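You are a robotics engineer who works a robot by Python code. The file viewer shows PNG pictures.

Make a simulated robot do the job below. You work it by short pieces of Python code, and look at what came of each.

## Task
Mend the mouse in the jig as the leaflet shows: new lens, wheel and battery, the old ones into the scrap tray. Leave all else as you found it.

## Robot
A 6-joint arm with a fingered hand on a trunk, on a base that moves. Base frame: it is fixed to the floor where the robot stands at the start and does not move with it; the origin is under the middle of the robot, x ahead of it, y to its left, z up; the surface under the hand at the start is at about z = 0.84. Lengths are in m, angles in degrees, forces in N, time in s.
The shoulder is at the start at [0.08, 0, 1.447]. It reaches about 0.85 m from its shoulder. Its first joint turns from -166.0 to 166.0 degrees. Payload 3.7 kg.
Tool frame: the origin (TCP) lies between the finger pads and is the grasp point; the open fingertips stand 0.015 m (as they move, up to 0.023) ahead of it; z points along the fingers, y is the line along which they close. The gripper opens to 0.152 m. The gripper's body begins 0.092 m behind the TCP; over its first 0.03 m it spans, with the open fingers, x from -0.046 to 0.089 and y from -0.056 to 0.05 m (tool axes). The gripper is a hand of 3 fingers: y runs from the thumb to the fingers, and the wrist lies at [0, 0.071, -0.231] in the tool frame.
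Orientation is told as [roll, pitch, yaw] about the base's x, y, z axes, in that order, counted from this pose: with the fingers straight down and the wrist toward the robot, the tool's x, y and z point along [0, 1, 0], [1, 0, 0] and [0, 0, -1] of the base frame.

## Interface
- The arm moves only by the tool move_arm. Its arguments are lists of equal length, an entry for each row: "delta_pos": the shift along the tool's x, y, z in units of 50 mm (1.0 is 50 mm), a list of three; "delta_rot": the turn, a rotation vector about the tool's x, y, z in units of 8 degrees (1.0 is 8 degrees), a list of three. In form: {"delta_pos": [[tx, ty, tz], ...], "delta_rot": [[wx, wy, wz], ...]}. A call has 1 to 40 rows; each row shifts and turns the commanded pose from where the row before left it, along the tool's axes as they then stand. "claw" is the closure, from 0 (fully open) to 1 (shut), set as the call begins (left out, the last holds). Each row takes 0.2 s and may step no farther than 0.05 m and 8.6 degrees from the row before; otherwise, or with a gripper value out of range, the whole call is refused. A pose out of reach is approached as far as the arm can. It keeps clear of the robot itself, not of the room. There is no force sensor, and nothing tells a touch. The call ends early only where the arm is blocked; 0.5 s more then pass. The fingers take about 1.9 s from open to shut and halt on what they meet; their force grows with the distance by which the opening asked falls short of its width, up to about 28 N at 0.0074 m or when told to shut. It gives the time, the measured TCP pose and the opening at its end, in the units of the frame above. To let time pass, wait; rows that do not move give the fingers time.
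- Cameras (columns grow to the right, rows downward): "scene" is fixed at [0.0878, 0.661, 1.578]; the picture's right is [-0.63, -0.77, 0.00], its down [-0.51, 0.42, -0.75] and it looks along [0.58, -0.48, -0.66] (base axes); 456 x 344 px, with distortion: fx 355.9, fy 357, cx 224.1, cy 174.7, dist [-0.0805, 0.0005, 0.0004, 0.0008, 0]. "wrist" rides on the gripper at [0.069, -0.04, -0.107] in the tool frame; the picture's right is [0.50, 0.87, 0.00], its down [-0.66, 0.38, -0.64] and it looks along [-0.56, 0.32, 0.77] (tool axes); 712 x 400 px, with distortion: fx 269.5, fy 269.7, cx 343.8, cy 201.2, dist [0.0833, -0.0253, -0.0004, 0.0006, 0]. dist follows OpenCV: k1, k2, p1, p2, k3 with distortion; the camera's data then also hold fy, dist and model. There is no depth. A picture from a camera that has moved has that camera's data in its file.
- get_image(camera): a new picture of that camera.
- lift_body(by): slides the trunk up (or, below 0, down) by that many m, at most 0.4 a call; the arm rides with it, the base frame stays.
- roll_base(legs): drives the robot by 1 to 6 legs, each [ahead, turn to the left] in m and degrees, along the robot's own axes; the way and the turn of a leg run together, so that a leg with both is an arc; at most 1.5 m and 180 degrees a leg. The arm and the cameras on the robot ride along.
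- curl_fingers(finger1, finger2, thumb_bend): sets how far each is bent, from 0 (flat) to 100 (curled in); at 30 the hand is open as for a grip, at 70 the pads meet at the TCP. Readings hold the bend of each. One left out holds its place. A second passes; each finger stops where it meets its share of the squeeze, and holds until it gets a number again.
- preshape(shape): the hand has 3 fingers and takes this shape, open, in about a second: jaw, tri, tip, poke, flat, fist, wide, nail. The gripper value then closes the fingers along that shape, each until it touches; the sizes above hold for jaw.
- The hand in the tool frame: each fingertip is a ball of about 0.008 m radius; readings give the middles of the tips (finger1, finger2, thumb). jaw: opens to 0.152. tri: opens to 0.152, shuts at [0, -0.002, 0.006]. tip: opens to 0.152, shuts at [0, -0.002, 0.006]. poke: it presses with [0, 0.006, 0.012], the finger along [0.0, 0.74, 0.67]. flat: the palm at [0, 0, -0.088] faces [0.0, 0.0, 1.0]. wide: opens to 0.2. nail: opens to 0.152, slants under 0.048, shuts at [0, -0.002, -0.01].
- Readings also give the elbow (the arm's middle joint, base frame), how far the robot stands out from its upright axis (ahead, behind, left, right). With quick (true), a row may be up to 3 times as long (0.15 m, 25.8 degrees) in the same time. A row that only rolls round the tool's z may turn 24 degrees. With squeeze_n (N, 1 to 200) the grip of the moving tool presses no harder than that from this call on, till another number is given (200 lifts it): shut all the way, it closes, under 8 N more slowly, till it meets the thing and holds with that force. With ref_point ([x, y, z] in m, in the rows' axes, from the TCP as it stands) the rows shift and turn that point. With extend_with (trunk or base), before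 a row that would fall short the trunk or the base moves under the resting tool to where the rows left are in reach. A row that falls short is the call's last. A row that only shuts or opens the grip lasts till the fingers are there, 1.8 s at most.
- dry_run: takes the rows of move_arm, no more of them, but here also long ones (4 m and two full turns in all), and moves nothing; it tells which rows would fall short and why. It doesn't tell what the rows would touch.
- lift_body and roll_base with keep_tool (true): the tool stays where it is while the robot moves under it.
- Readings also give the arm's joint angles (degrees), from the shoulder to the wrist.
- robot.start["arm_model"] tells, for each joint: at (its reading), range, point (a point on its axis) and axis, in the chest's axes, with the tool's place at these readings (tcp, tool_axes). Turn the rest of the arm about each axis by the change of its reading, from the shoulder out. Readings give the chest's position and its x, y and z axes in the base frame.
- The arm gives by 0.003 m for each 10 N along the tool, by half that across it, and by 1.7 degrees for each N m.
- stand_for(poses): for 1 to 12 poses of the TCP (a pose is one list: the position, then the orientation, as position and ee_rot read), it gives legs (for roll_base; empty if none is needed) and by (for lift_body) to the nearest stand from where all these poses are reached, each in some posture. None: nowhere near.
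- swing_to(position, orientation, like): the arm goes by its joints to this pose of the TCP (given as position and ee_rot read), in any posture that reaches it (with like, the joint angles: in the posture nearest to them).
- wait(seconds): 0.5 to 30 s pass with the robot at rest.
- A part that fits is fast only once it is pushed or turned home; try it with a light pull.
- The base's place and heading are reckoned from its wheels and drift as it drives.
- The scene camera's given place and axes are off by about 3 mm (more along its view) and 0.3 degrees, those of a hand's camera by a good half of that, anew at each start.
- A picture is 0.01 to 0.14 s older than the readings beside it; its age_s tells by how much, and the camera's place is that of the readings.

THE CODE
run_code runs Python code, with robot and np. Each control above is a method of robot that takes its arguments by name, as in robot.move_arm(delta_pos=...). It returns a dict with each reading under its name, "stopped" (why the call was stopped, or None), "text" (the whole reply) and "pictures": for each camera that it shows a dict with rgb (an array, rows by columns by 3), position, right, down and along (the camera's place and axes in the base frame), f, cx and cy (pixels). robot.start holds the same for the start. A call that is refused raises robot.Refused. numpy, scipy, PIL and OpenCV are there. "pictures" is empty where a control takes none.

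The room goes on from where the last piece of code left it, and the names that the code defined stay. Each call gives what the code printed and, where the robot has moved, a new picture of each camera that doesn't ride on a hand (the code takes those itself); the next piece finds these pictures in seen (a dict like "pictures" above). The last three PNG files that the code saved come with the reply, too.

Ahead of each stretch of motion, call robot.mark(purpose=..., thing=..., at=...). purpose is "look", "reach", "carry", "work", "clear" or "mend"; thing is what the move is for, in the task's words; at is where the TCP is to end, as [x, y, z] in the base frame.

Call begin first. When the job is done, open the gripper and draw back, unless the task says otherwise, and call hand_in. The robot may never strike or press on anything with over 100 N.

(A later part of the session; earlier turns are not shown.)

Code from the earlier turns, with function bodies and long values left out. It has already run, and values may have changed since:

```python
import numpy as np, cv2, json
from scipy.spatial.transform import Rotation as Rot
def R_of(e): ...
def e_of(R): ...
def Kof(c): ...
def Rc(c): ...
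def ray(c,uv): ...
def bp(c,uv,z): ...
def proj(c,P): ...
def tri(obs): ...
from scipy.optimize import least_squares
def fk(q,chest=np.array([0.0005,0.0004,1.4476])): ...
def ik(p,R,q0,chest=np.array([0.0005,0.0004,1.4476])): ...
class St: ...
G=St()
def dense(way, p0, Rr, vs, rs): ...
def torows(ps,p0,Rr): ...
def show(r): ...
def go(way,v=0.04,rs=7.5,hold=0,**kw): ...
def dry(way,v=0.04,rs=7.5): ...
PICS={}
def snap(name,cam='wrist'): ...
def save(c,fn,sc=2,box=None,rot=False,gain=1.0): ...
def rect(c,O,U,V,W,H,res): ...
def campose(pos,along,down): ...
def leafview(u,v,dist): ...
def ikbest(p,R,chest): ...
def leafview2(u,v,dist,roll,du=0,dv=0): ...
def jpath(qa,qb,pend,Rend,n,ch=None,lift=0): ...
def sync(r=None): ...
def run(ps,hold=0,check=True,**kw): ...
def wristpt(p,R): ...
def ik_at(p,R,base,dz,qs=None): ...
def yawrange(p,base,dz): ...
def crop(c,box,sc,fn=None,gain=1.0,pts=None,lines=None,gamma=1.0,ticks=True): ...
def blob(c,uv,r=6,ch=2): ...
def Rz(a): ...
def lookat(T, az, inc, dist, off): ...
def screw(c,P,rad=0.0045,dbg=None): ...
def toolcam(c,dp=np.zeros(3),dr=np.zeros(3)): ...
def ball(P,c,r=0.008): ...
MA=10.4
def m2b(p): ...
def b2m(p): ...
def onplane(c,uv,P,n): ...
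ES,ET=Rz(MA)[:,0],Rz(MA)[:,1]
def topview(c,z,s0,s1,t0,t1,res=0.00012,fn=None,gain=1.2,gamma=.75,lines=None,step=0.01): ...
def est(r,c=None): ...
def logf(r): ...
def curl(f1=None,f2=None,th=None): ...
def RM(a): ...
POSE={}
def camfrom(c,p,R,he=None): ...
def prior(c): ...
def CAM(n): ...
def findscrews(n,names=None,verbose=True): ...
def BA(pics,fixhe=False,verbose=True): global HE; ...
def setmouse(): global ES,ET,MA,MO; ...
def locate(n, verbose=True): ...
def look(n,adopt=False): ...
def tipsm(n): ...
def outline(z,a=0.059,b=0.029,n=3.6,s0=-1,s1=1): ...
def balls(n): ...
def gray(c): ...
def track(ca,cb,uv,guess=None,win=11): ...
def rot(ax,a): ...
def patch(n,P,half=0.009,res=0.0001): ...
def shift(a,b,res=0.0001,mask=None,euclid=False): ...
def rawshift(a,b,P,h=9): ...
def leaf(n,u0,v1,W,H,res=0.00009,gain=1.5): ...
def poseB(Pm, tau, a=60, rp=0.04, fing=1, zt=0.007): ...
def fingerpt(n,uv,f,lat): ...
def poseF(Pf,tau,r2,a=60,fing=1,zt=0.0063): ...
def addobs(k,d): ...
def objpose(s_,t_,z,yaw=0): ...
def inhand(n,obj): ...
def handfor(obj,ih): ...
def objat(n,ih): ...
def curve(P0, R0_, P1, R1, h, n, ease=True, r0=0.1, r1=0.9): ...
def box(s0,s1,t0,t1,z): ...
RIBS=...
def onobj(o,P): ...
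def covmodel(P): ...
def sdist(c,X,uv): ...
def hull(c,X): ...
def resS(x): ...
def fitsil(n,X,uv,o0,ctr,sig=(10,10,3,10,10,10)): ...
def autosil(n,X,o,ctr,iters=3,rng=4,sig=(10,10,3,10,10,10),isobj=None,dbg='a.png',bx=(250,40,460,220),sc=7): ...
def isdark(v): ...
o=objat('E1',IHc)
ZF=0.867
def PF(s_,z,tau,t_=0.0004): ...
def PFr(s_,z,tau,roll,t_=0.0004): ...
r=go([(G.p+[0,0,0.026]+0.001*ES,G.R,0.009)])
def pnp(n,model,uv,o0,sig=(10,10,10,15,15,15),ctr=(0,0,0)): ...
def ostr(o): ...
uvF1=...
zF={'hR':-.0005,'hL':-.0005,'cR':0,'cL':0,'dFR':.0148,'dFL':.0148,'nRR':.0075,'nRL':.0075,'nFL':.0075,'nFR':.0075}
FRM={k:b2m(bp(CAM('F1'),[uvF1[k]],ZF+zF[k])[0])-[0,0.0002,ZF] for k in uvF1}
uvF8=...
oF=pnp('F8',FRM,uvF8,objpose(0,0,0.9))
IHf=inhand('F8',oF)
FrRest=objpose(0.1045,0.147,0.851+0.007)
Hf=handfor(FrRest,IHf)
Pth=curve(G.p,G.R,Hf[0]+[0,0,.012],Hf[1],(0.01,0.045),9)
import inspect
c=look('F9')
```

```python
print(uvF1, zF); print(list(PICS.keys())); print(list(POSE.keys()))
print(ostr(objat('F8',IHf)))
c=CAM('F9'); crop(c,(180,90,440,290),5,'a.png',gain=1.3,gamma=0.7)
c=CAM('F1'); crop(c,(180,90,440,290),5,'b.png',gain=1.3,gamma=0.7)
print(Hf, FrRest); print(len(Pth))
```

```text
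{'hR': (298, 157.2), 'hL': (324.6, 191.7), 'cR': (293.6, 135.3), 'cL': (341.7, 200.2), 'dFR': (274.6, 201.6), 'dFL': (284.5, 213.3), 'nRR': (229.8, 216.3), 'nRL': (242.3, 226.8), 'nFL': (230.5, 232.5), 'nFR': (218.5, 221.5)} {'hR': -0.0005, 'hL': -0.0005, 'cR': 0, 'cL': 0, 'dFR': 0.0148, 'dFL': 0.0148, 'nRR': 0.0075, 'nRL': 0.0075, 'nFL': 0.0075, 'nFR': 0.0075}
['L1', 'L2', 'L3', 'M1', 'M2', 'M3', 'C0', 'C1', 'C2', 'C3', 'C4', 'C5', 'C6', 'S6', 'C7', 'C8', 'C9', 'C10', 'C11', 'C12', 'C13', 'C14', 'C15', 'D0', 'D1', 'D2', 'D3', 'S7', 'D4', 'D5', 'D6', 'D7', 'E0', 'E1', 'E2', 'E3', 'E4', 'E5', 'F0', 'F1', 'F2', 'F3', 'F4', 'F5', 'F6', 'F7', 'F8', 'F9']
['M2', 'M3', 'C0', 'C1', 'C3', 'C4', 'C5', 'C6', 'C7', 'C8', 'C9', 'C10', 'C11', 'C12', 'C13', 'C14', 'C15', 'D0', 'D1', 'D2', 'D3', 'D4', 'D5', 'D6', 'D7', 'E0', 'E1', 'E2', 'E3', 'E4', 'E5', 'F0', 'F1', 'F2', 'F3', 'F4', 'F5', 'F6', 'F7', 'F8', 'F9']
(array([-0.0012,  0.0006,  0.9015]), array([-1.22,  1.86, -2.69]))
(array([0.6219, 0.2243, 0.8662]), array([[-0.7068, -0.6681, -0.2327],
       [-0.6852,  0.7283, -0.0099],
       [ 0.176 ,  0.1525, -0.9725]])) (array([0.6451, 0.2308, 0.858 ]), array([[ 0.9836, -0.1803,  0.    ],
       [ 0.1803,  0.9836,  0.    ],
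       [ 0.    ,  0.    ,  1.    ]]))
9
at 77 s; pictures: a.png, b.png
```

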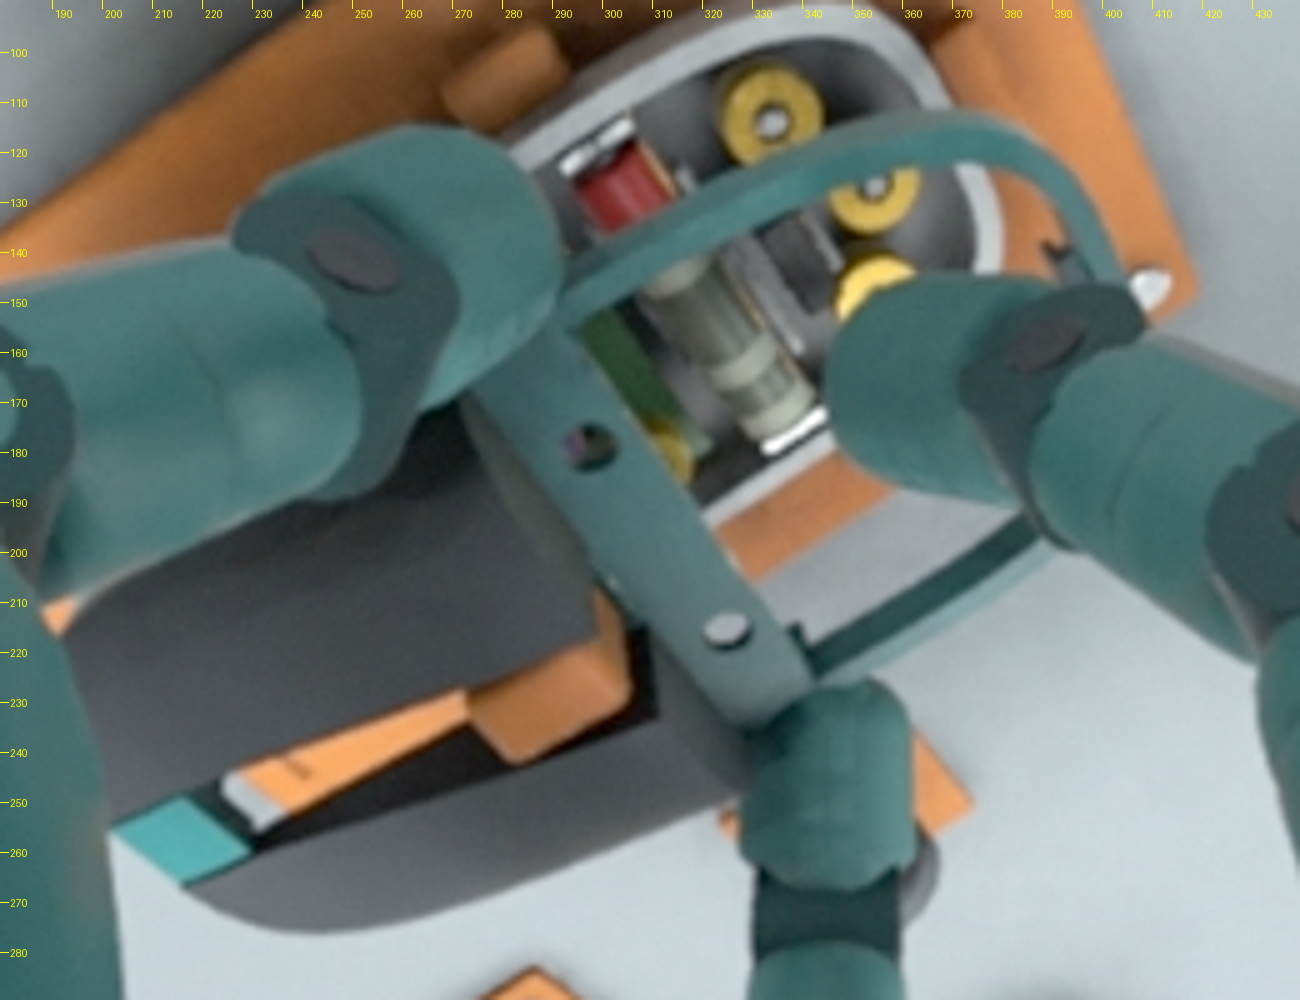

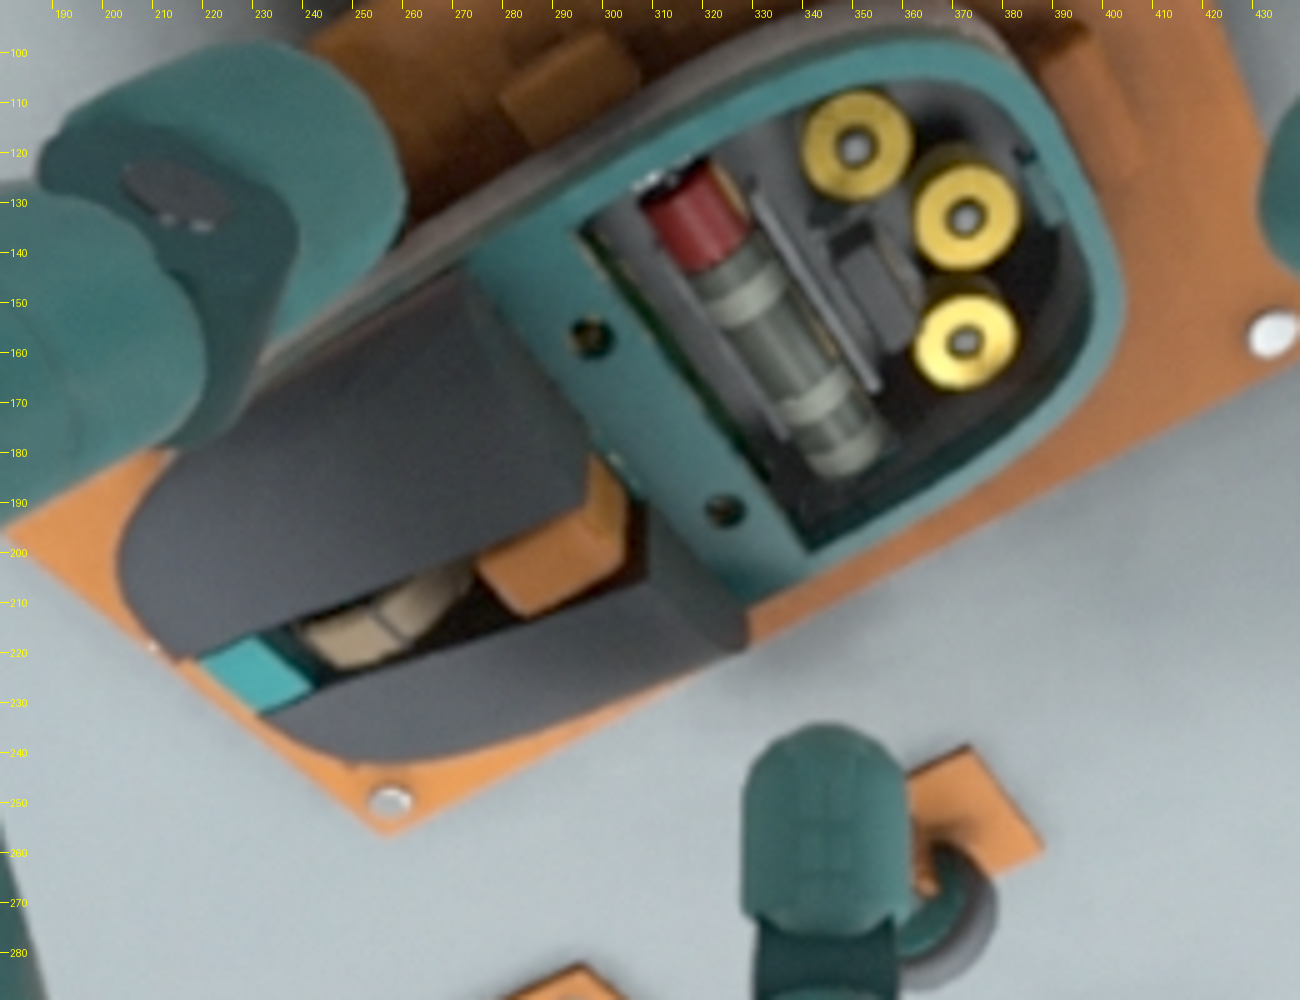

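```python
c=CAM('F1')
FRM2={}
for a,b in [('hR','hL'),('cR','cL'),('dFR','dFL'),('nRR','nRL'),('nFR','nFL')]:
    best=None
    for z in np.arange(0.86,0.89,0.0001):
        A=b2m(bp(c,uvF1[a],z));B=b2m(bp(c,uvF1[b],z))
        e=abs((A[1]+B[1])/2-0.0001)
        if best is None or e<best[0]: best=(e,z,A,B)
    print(a,b,best[1]-ZF,best[2],best[3])
    FRM2[a]=best[2]-[0,0,ZF];FRM2[b]=best[3]-[0,0,ZF]
uvF9={'hR':(297.6,178.8),'hL':(324.9,215.1),'cR':(293,155.3),'cL':(342.5,224.9),'dFR':(272.7,231.5),'dFL':(283,242.3),'nRR':(215.6,248.6),'nRL':(230.4,259.6),'nFL':(215.8,267),'nFR':(201.2,255.8)}
o=pnp('F9',FRM2,uvF9,objat('F9',IHf)); print(o, )
print(ostr(o) if isinstance(o,tuple) and len(o)==2 else '')
```

```text
Traceback (most recent call last):
  File "code76", line 7, in <module>
    e=abs((A[1]+B[1])/2-0.0001)
           ~^^^
IndexError: index 1 is out of bounds for axis 0 with size 1
at 77 s; pictures: none, as the robot has not moved
```

```python
print(bp(c,uvF1['hR'],0.867)); print(b2m(bp(c,uvF1['hR'],0.867))); print(m2b([0,0,0.86])); 
try: print(m2b(0,0,0.86))
except Exception as e: print(e)
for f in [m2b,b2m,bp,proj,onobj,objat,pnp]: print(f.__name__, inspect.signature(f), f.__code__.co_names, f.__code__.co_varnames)
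```

```text
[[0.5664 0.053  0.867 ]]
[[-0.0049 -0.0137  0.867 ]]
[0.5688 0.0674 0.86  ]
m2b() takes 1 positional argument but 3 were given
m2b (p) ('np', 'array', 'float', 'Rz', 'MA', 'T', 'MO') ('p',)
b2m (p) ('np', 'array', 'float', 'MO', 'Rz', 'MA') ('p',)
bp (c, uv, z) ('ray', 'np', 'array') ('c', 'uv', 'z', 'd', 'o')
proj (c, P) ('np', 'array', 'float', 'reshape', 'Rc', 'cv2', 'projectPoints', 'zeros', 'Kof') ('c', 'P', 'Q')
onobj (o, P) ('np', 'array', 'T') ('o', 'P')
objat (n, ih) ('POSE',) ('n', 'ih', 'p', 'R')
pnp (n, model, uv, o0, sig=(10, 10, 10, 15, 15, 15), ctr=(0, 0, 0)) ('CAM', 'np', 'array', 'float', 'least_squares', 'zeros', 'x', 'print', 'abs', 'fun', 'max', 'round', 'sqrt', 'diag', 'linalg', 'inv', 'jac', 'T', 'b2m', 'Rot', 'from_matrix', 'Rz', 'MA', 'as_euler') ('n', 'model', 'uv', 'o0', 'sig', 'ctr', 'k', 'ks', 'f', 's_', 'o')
at 77 s; pictures: none, as the robot has not moved
```

```python
c=CAM('F1')
def bm(c,uv,z): return b2m(bp(c,uv,z)).reshape(-1,3)[0] if np.ndim(uv)==1 else b2m(bp(c,uv,z))
FRM2={}
for a,b in [('hR','hL'),('cR','cL'),('dFR','dFL'),('nRR','nRL'),('nFR','nFL')]:
    best=None
    for z in np.arange(0.86,0.89,0.0001):
        A=bm(c,uvF1[a],z);B=bm(c,uvF1[b],z)
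        e=abs((A[1]+B[1])/2-0.0001)
        if best is None or e<best[0]: best=(e,z,A,B)
    print(a,b,best[1]-ZF,best[2],best[3])
    FRM2[a]=best[2]-[0,0,ZF];FRM2[b]=best[3]-[0,0,ZF]
uvF9={'hR':(297.6,178.8),'hL':(324.9,215.1),'cR':(293,155.3),'cL':(342.5,224.9),'dFR':(272.7,231.5),'dFL':(283,242.3),'nRR':(215.6,248.6),'nRL':(230.4,259.6),'nFL':(215.8,267),'nFR':(201.2,255.8)}
o=pnp('F9',FRM2,uvF9,objat('F9',IHf)); print(o)
print(tipsm('F9'))
```

```text
hR hL 0.00019999999999920082 [-0.005  -0.0138  0.8672] [-0.0047  0.014   0.8672]
cR cL 0.0002999999999991898 [-0.0106 -0.0253  0.8673] [-0.0102  0.0255  0.8673]
dFR dFL 0.014699999999997604 [ 0.0167 -0.0047  0.8817] [0.0174 0.0049 0.8817]
nRR nRL 0.0036999999999988153 [ 0.0508 -0.0051  0.8707] [0.0508 0.0053 0.8707]
nFR nFL 0.0023999999999989585 [ 0.0599 -0.0052  0.8694] [0.0607 0.0055 0.8694]
pnp F9 res px 1.4800000000000002 sd [0.21 0.34 0.51 0.67 0.35 0.21] pose [-0.001   0.0009  0.9009] [-0.13  1.13 -2.4 ]
(array([0.5677, 0.0681, 0.9009]), array([[ 0.9901, -0.1391,  0.0191],
       [ 0.139 ,  0.9903,  0.005 ],
       [-0.0197, -0.0023,  0.9998]]))
[[-0.035  -0.0004  0.9063]
 [-0.0067  0.0364  0.9009]
 [-0.008  -0.0323  0.8973]]
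at 77 s; pictures: none, as the robot has not moved
```

```python
FRM=FRM2
IHf=inhand('F9',o)
FrRest=objpose(0.1045,0.150,0.858)
Hf=handfor(FrRest,IHf)
print(b2m(Hf[0]), e_of(Hf[1]))
Pth=curve(G.p,G.R,Hf[0]+[0,0,0.012],Hf[1],(0.012,0.035),8)
for p in Pth: print(b2m(p[0]))
print(dry(Pth))
robot.mark(purpose='carry',thing='frame with buttons',at=[float(x) for x in Hf[0]])
r=run(Pth)
c=look('G0'); save(c,'a.png')
crop(c,(180,90,440,290),5,'b.png',gain=1.3,gamma=0.7)
```

```text
[0.0804 0.1477 0.8672] [ 11.4689  -8.2396 132.0665]
[-0.0204  0.0061  0.914 ]
[-0.0085  0.0228  0.9156]
[0.0084 0.0466 0.9151]
[0.0277 0.0737 0.9125]
[0.0471 0.1009 0.9076]
[0.0639 0.1246 0.9005]
[0.0759 0.1414 0.8911]
[0.0804 0.1477 0.8792]
8 every row is in reach
fingertips at the last pose, as now bent (base frame): [[0.613, 0.225, 0.875], [0.633, 0.268, 0.87], [0.646, 0.2, 0.868]]
None
t 79.4 pos [0.6231, 0.2265, 0.8793] rot [11.6, -8.3, 132.1] w 0.028 q [36.3, 27.1, 0.0, 60.4, -32.9, -81.5, -119.6] chest 1.4486 stopped None
  err mm [ 1.8 -0.7  0.1] deg [-0.04  0.14  0.05] tips [[0.0076, 0.0041, 0.0067], [-0.0358, 0.0214, 0.0054], [-0.0009, -0.0378, 0.0076]] bend [69.0, 52.0, 56.0]
G0 {'r1': array([0.5, 2. ])}
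 located G0 corr [-0.1 -0.9 -0.1 -0.1  0.1 -0.1] cost 2.1 mouse frame [0.0811 0.1467 0.8786] rot [ 11.57  -8.36 121.7 ] off G [ 0.8 -1.  -0.5]
at 79 s; pictures: scene, a.png, b.png
```

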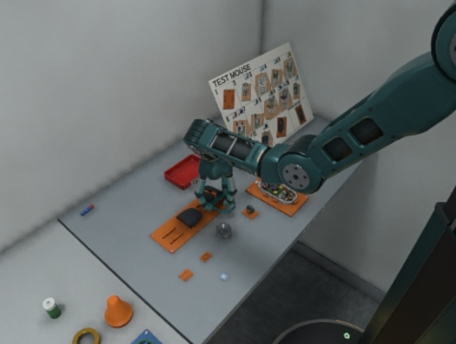

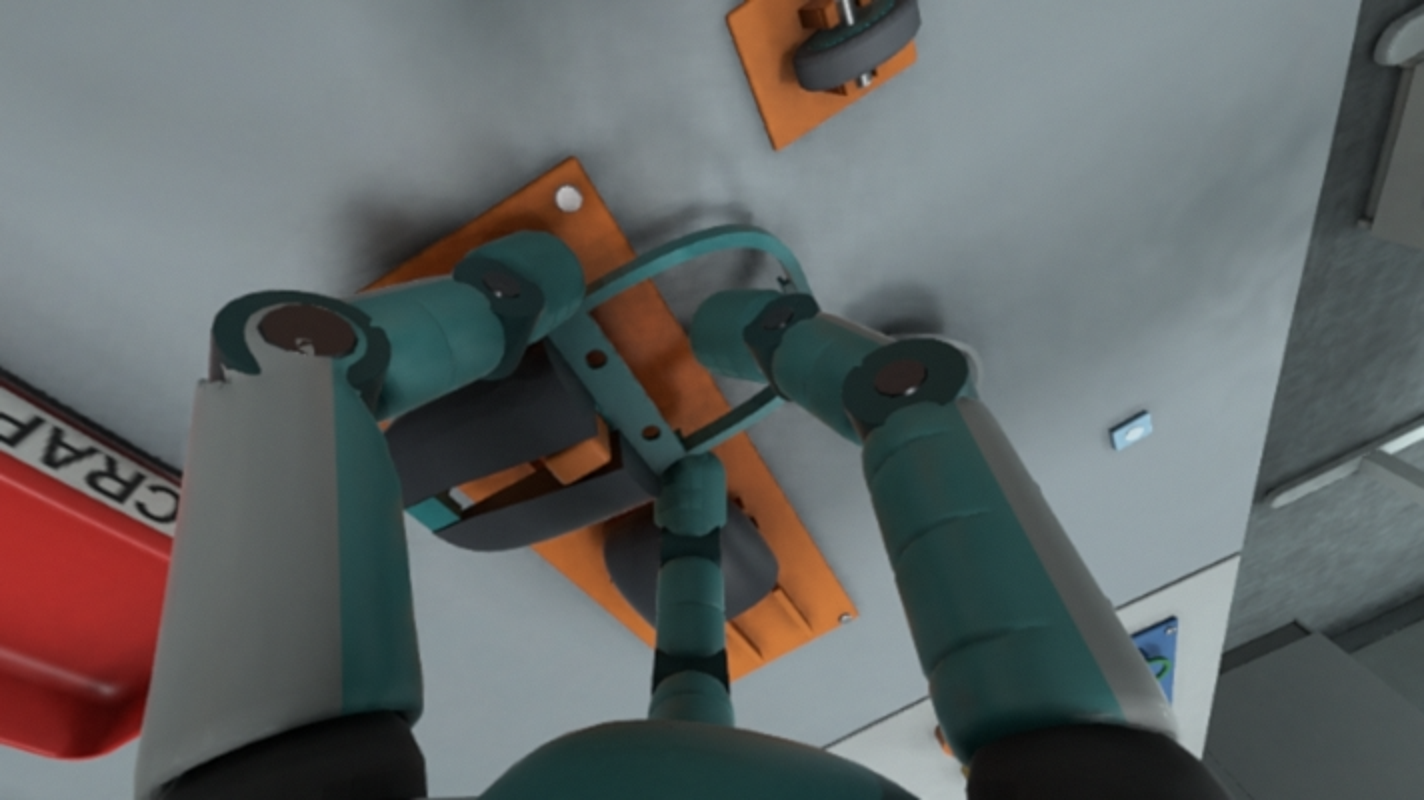

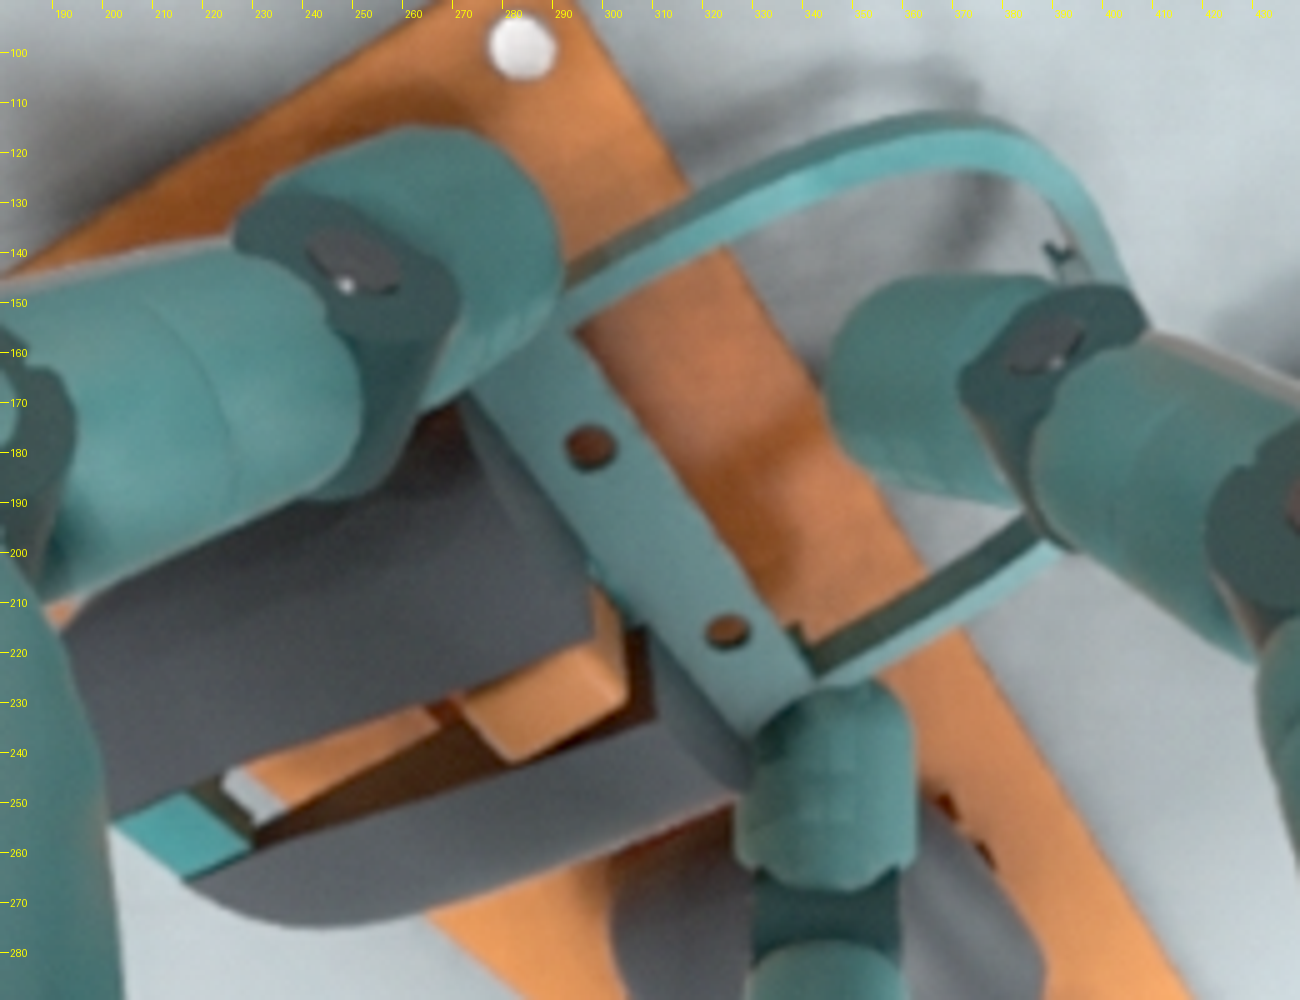

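```python
p=G.p.copy()
r=run([(p+[0,0,-0.005],G.R),(p+[0,0,-0.009],G.R),(p+[0,0,-0.0113],G.R)],hold=1)
c=look('G1')
crop(c,(180,90,440,290),5,'b.png',gain=1.3,gamma=0.7)
print(ostr(objat('G1',IHf))); print(tipsm('G1'))
```

```text
t 80.2 pos [0.6229, 0.227, 0.8695] rot [11.6, -8.2, 132.0] w 0.028 q [36.2, 27.5, 0.0, 57.5, -33.2, -79.4, -118.2] chest 1.4486 stopped None
  err mm [ 1.6 -0.2  1.6] deg [-0.12  0.07 -0.05] tips [[0.0076, 0.0041, 0.0067], [-0.0375, 0.0207, 0.0062], [-0.0009, -0.0378, 0.0076]] bend [69.0, 52.0, 56.0]
G1 {'r1': array([-0.5,  2.1])}
 located G1 corr [-0.5 -0.7 -0.2 -0.1  0.1 -0.3] cost 2.3 mouse frame [0.0811 0.1467 0.8686] rot [ 11.53  -8.3  121.62] off G [ 0.8 -0.9  0.7]
(array([0.1051, 0.1489, 0.8593]), array([ 0.02,  0.08, -0.05]))
[[0.0711 0.1461 0.8642]
 [0.0995 0.1844 0.8581]
 [0.0996 0.1154 0.8556]]
at 80 s; pictures: scene, b.png
```

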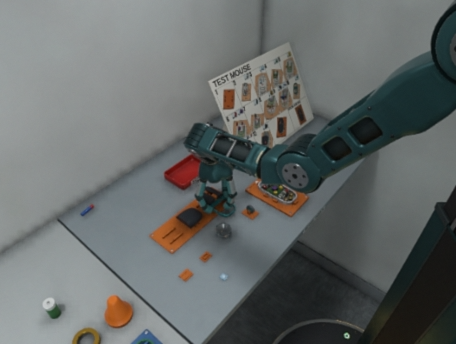

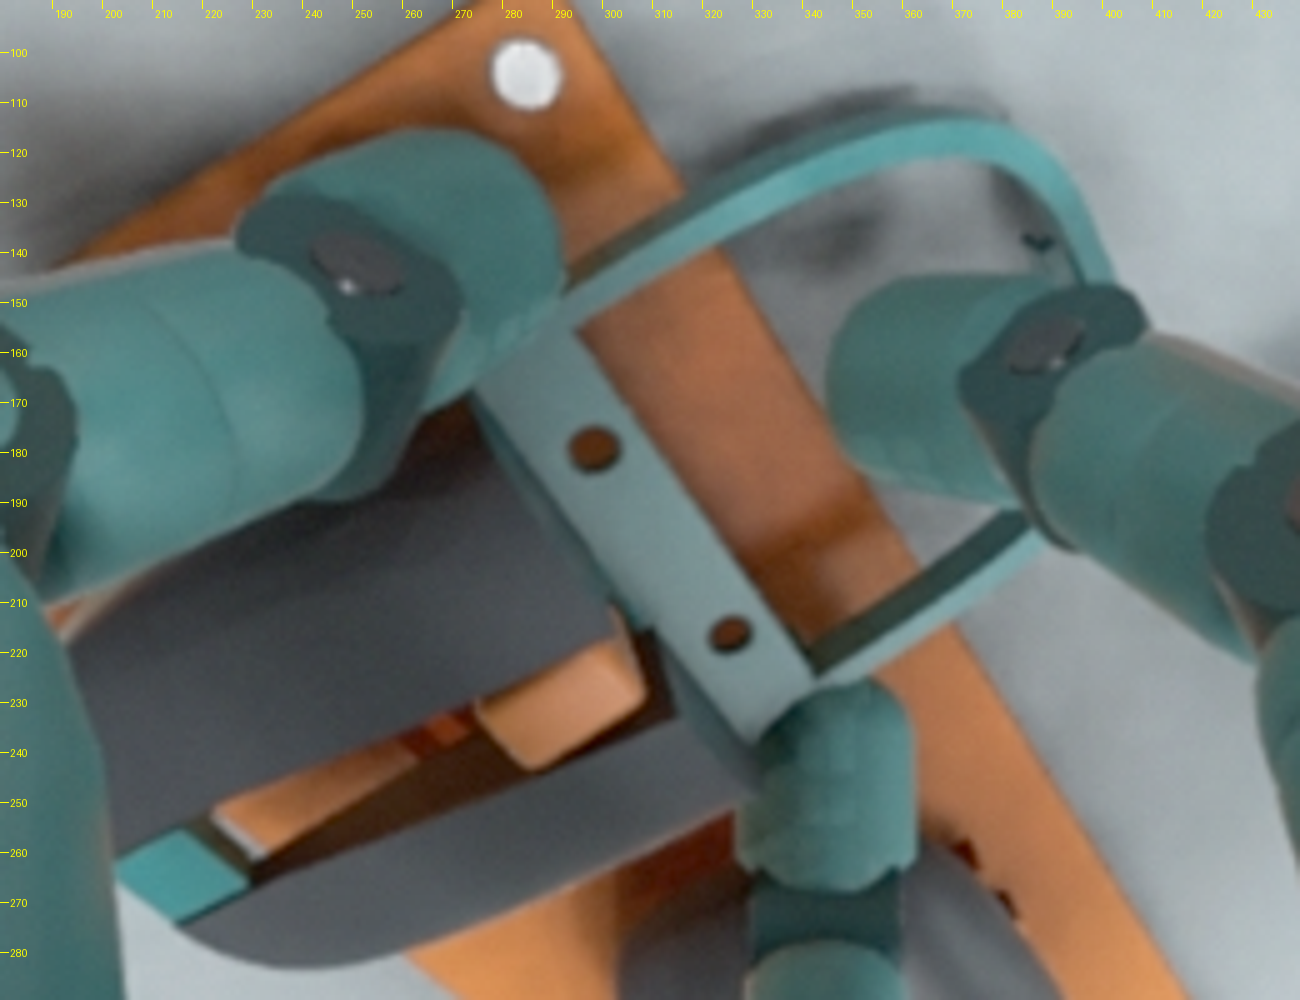

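```python
uvG1={'hR':(298.5,179.3),'hL':(325.6,216.3),'cR':(294.5,155.5),'cL':(342.3,225.3),'dFR':(274.5,231.8),'dFL':(286,244),'nRR':(215.5,255.2),'nRL':(229.8,266.3),'nFL':(214.5,274.2),'nFR':(202.3,264.5)}
o1=pnp('G1',FRM,uvG1,objat('G1',IHf))
for s_ in (-0.059,-0.005,0.0105,0.0355,0.059):
    print(s_, b2m(onobj(o1,[[s_,0,-0.007]])))
c=CAM('G1')
L=[m2b(np.array([[s_,0.111,0.851],[s_,0.193,0.851]])) for s_ in (0.115,0.140)]
crop(c,(150,130,350,300),6,'b.png',gain=1.5,gamma=0.6)
print(RIBS)
import os; print(os.listdir('.'))
```

```text
pnp G1 res px 1.8399999999999999 sd [0.21 0.32 0.49 0.62 0.39 0.2 ] pose [0.1053 0.1498 0.8593] [ 1.56 -5.12 -0.53]
-0.059 [[0.0472 0.1506 0.8471]]
-0.005 [[0.1009 0.1501 0.8519]]
0.0105 [[0.1164 0.1499 0.8533]]
0.0355 [[0.1413 0.1497 0.8555]]
0.059 [[0.1647 0.1495 0.8576]]
[array([[0.6196, 0.3092, 0.851 ],
       [0.6775, 0.3198, 0.851 ],
       [0.677 , 0.3227, 0.851 ],
       [0.619 , 0.3121, 0.851 ],
       [0.6196, 0.3092, 0.851 ]]), array([[0.617 , 0.3234, 0.851 ],
       [0.6749, 0.334 , 0.851 ],
       [0.6744, 0.337 , 0.851 ],
       [0.6164, 0.3264, 0.851 ],
       [0.617 , 0.3234, 0.851 ]]), array([[0.6599, 0.1977, 0.851 ],
       [0.6629, 0.1982, 0.851 ],
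       [0.6482, 0.2784, 0.851 ],
       [0.6452, 0.2779, 0.851 ],
       [0.6599, 0.1977, 0.851 ]]), array([[0.6845, 0.2022, 0.851 ],
       [0.6875, 0.2028, 0.851 ],
       [0.6728, 0.2829, 0.851 ],
       [0.6698, 0.2824, 0.851 ],
       [0.6845, 0.2022, 0.851 ]]), array([[0.6453, 0.3722, 0.851 ],
       [0.6483, 0.3728, 0.851 ],
       [0.6402, 0.417 , 0.851 ],
       [0.6372, 0.4165, 0.851 ],
       [0.6453, 0.3722, 0.851 ]]), array([[0.6172, 0.3671, 0.851 ],
       [0.6201, 0.3676, 0.851 ],
       [0.612 , 0.4119, 0.851 ],
       [0.6091, 0.4113, 0.851 ],
       [0.6172, 0.3671, 0.851 ]]), array([[0.6296, 0.1801, 0.843 ],
       [0.7151, 0.1957, 0.843 ],
       [0.6699, 0.4421, 0.843 ],
       [0.5845, 0.4264, 0.843 ],
       [0.6296, 0.1801, 0.843 ]])]
['F9.png', 'now.json', '.link', '.new', 'a.png', '.mark', 'c.png', 's.png', 'w.png', '.shown', 's2.png', 's1.png', 'printed.txt', 'pics', 'b.png']
at 80 s; pictures: b.png
```

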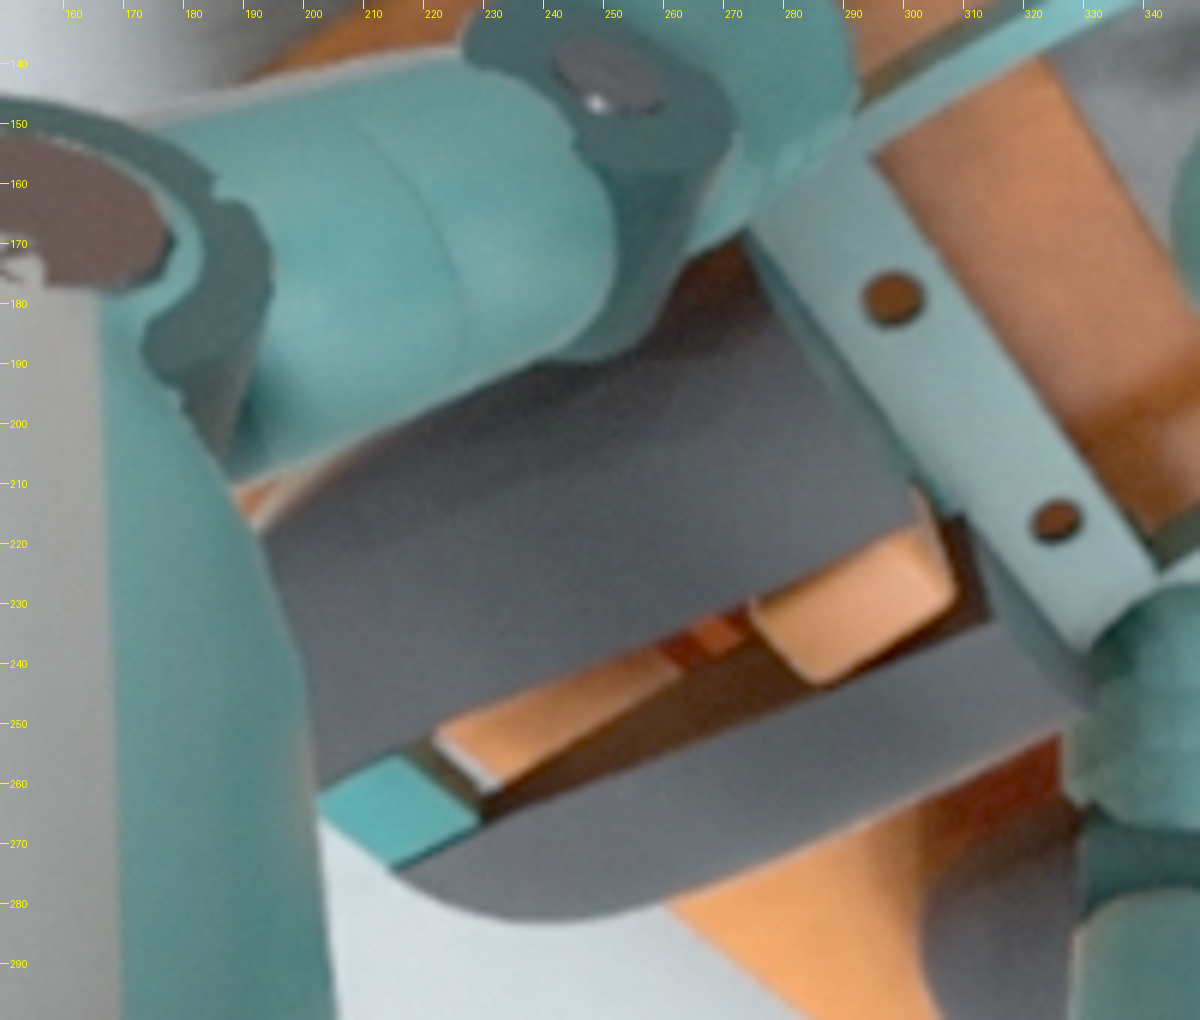

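```python
for n in ['L1','L2','L3']:
    print(n, PICS[n].keys() if isinstance(PICS[n],dict) else type(PICS[n]))
print(os.listdir('pics'))
save(PICS['L1'],'a.png'); save(PICS['L2'],'b.png'); save(PICS['L3'],'c.png')
```

```text
L1 dict_keys(['position', 'right', 'down', 'along', 'f', 'cx', 'cy', 'fy', 'dist', 'model', 'age_s', 'rgb', 'tp', 'tR', 'tips'])
L2 dict_keys(['position', 'right', 'down', 'along', 'f', 'cx', 'cy', 'fy', 'dist', 'model', 'age_s', 'rgb', 'tp', 'tR', 'tips'])
L3 dict_keys(['position', 'right', 'down', 'along', 'f', 'cx', 'cy', 'fy', 'dist', 'model', 'age_s', 'rgb', 'tp', 'tR', 'tips'])
['136_wrist.png', '001_scene.png', '090_scene.png', '154_wrist.png', '178_wrist.png', '210_scene.png', '129_scene.json', '065_scene.json', '061_scene.json', '083_wrist.png', '098_scene.json', '113_wrist.png', '022_scene.json', '046_scene.json', '205_wrist.png', '034_wrist.json', '124_scene.json', '053_wrist.png', '173_scene.json', '049_wrist.json', '160_wrist.json', '142_wrist.png', '009_scene.png', '041_wrist.json', '000_scene.png', '071_wrist.json', '201_wrist.png', '089_wrist.json', '044_wrist.json', '042_scene.png', '179_scene.json', '031_scene.json', '176_wrist.png', '039_scene.png', '060_scene.png', '147_scene.json', '147_scene.png', '034_wrist.png', '136_wrist.json', '029_scene.png', '164_scene.json', '009_scene.json', '056_scene.png', '163_wrist.json', '093_wrist.json', '151_scene.png', '085_wrist.png', '007_scene.png', '164_scene.png', '071_wrist.png', '123_wrist.json', '038_wrist.json', '043_wrist.json', '094_scene.png', '064_wrist.png', '119_scene.png', '072_scene.png', '060_scene.json', '190_scene.png', '137_scene.json', '021_wrist.json', '103_scene.json', '000_wrist.json', '133_scene.json', '079_scene.png', '000_scene.json', '167_wrist.png', '053_wrist.json',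 '176_wrist.json', '205_wrist.json', '172_wrist.png', '041_wrist.png', '111_wrist.json', '113_wrist.json', '111_wrist.png', '050_scene.json', '094_scene.json', '189_wrist.json', '143_scene.png', '123_wrist.png', '039_scene.json', '209_wrist.png', '025_wrist.json', '119_scene.json', '059_wrist.json', '194_scene.json', '157_scene.json', '026_scene.png', '005_scene.png', '089_wrist.png', '016_scene.png', '108_scene.json', '200_scene.png', '133_scene.png', '117_wrist.json', '201_wrist.json', '193_wrist.json', '074_wrist.json', '206_scene.png', '103_scene.png', '097_wrist.json', '074_wrist.png', '016_scene.json', '200_scene.json', '156_wrist.png', '005_scene.json', '003_scene.json', '026_scene.json', '142_wrist.json', '163_wrist.png', '075_scene.json', '003_scene.png', '078_wrist.json', '000_wrist.png', '065_scene.png', '044_wrist.png', '150_wrist.json', '210_scene.json', '046_scene.png', '146_wrist.png', '139_scene.png', '055_wrist.png', '002_wrist.png', '198_scene.json', '035_scene.json', '108_scene.png', '197_wrist.json', '086_scene.json', '168_scene.json', '097_wrist.png', '025_wrist.png', '038_wrist.png', '064_wrist.json', '150_wrist.png', '118_scene.json', '156_wrist.json', '055_wrist.json', '118_scene.png', '114_scene.json', '154_wrist.json', '157_scene.png', '197_wrist.png', '079_scene.json', '194_scene.png', '090_scene.json', '206_scene.json', '086_scene.png', '160_wrist.png', '107_wrist.png', '209_wrist.json', '042_scene.json', '114_scene.png', '075_scene.png', '143_scene.json', '124_scene.png', '193_wrist.png', '007_scene.json', '186_scene.json', '146_wrist.json', '151_scene.json', '002_wrist.json', '050_scene.png', '179_scene.png', '015_wrist.json', '183_wrist.png', '018_scene.json', '018_scene.png', '129_scene.png', '172_wrist.json', '028_wrist.json', '107_wrist.json',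 '021_wrist.png', '190_scene.json', '186_scene.png', '173_scene.png', '028_wrist.png', '049_wrist.png', '043_wrist.png', '083_wrist.json', '029_scene.json', '078_wrist.png', '198_scene.png', '015_wrist.png', '022_scene.png', '189_wrist.png', '137_scene.png', '012_scene.png', '178_wrist.json', '031_scene.png', '183_wrist.json', '056_scene.json', '168_scene.png', '072_scene.json', '011_wrist.png', '132_wrist.json', '128_wrist.png', '117_wrist.png', '128_wrist.json', '085_wrist.json', '098_scene.png', '132_wrist.png', '059_wrist.png', '185_wrist.json', '139_scene.json', '061_scene.png', '035_scene.png', '001_scene.json', '167_wrist.json', '011_wrist.json', '093_wrist.png', '185_wrist.png', '012_scene.json']
at 80 s; pictures: a.png, b.png, c.png
```

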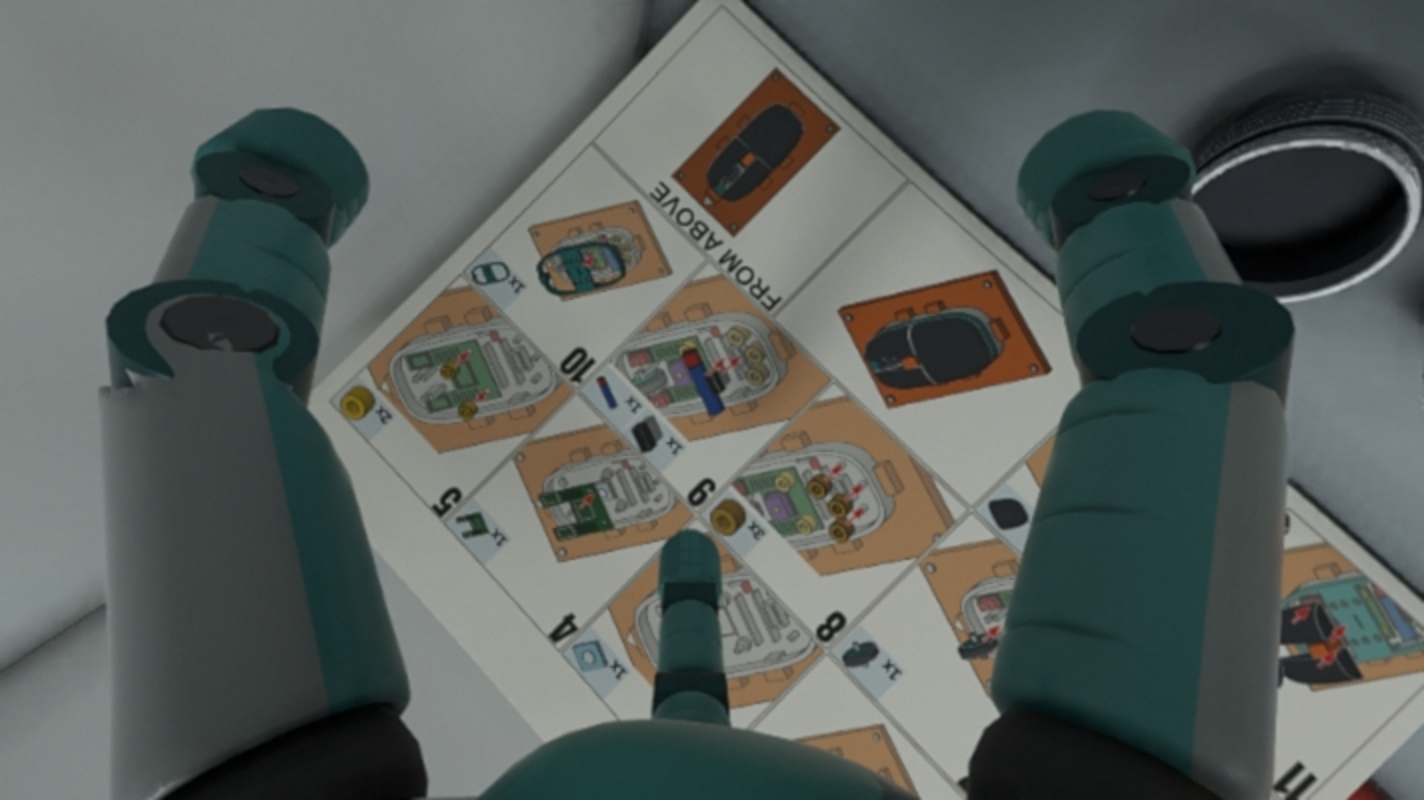

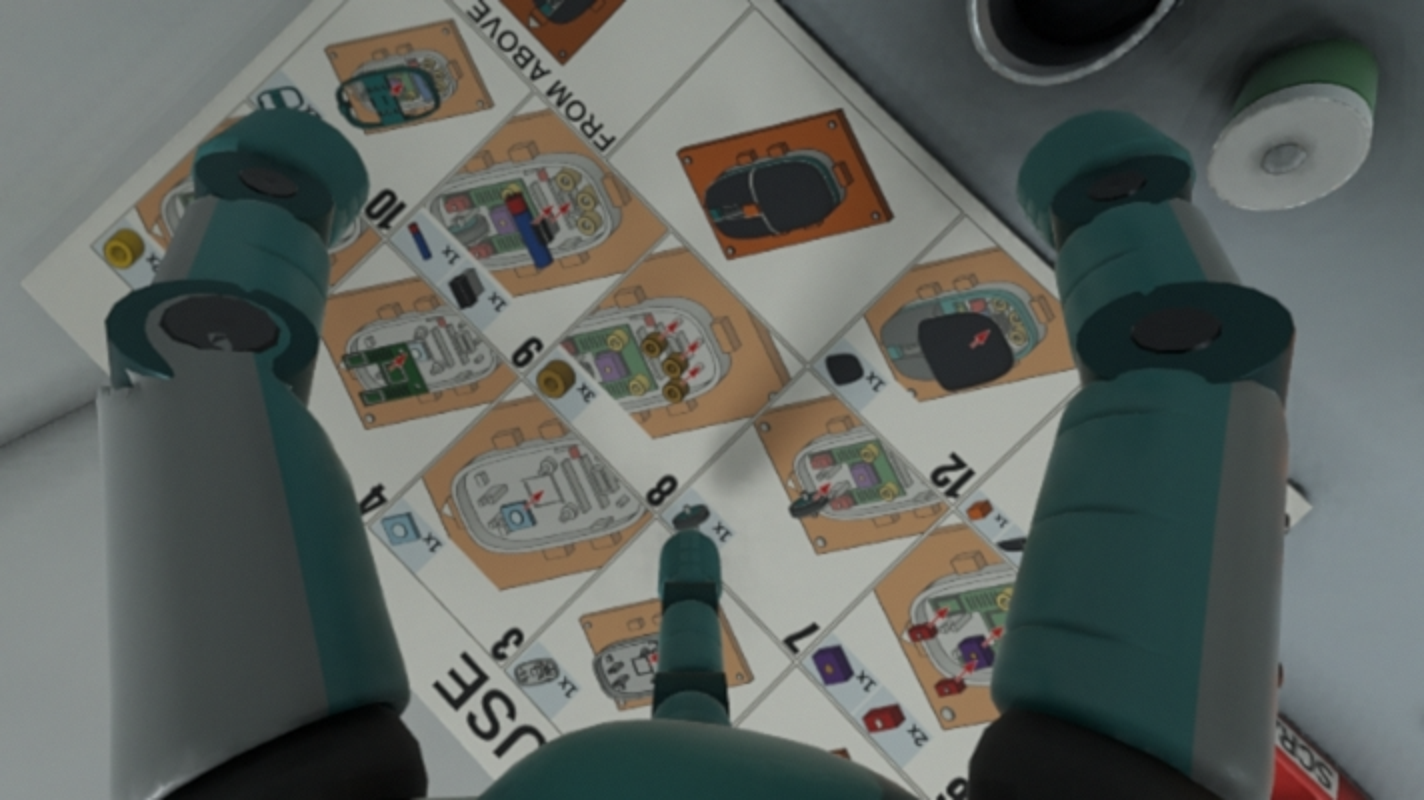

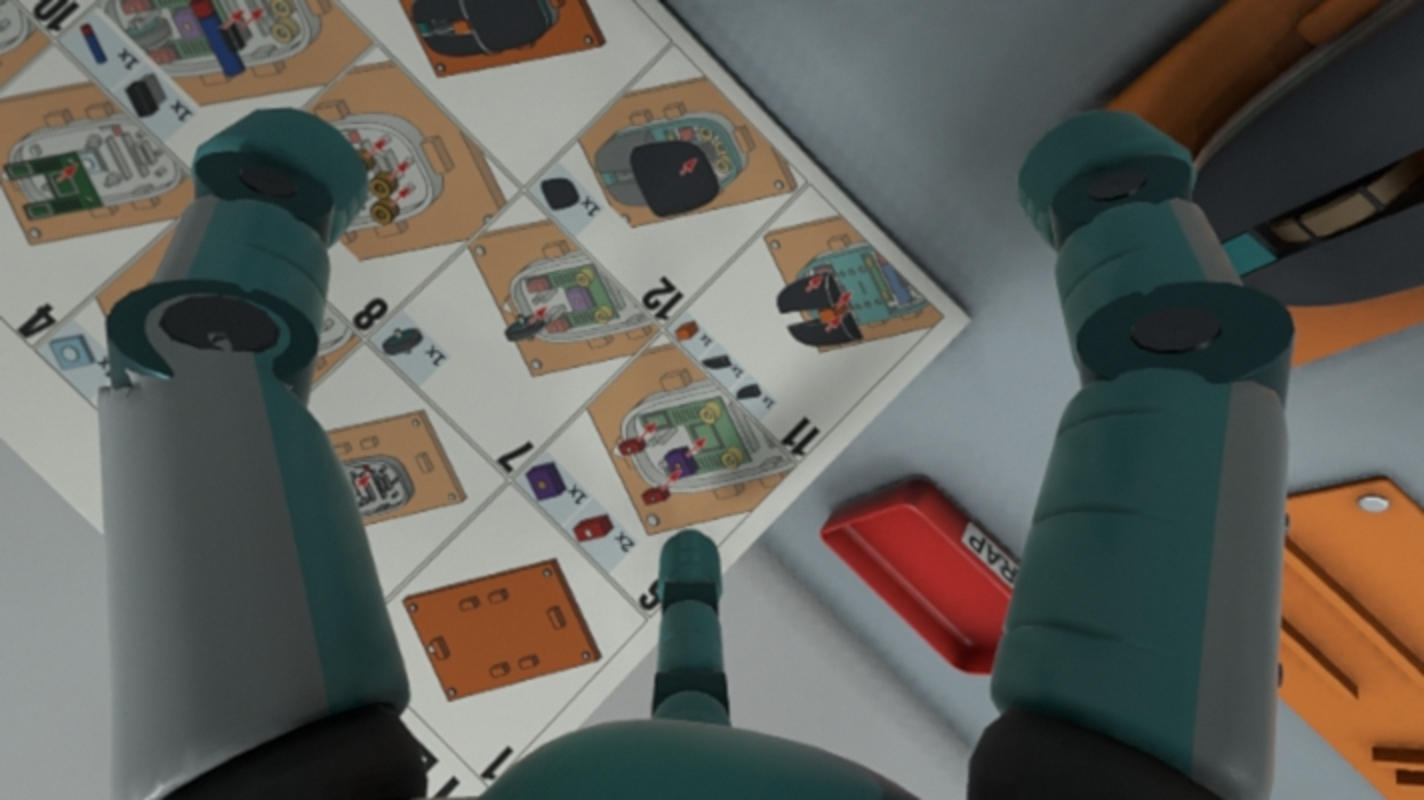

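```python
from PIL import Image
def big(n,box,sc,ang,fn):
    im=Image.fromarray(PICS[n]['rgb']).crop(box); im=im.resize((im.width*sc,im.height*sc),Image.BICUBIC).rotate(ang,resample=Image.BICUBIC)
    a=np.array(im).astype(float)/255; a=np.clip(a*1.4,0,1)**0.8
    Image.fromarray((a*255).astype('uint8')).save(fn)
big('L2',(135,0,255,90),10,0,'a.png')
big('L1',(225,85,345,175),10,0,'b.png')
big('L3',(330,100,480,215),8,0,'c.png')
```

```text
at 80 s; pictures: a.png, b.png, c.png
```

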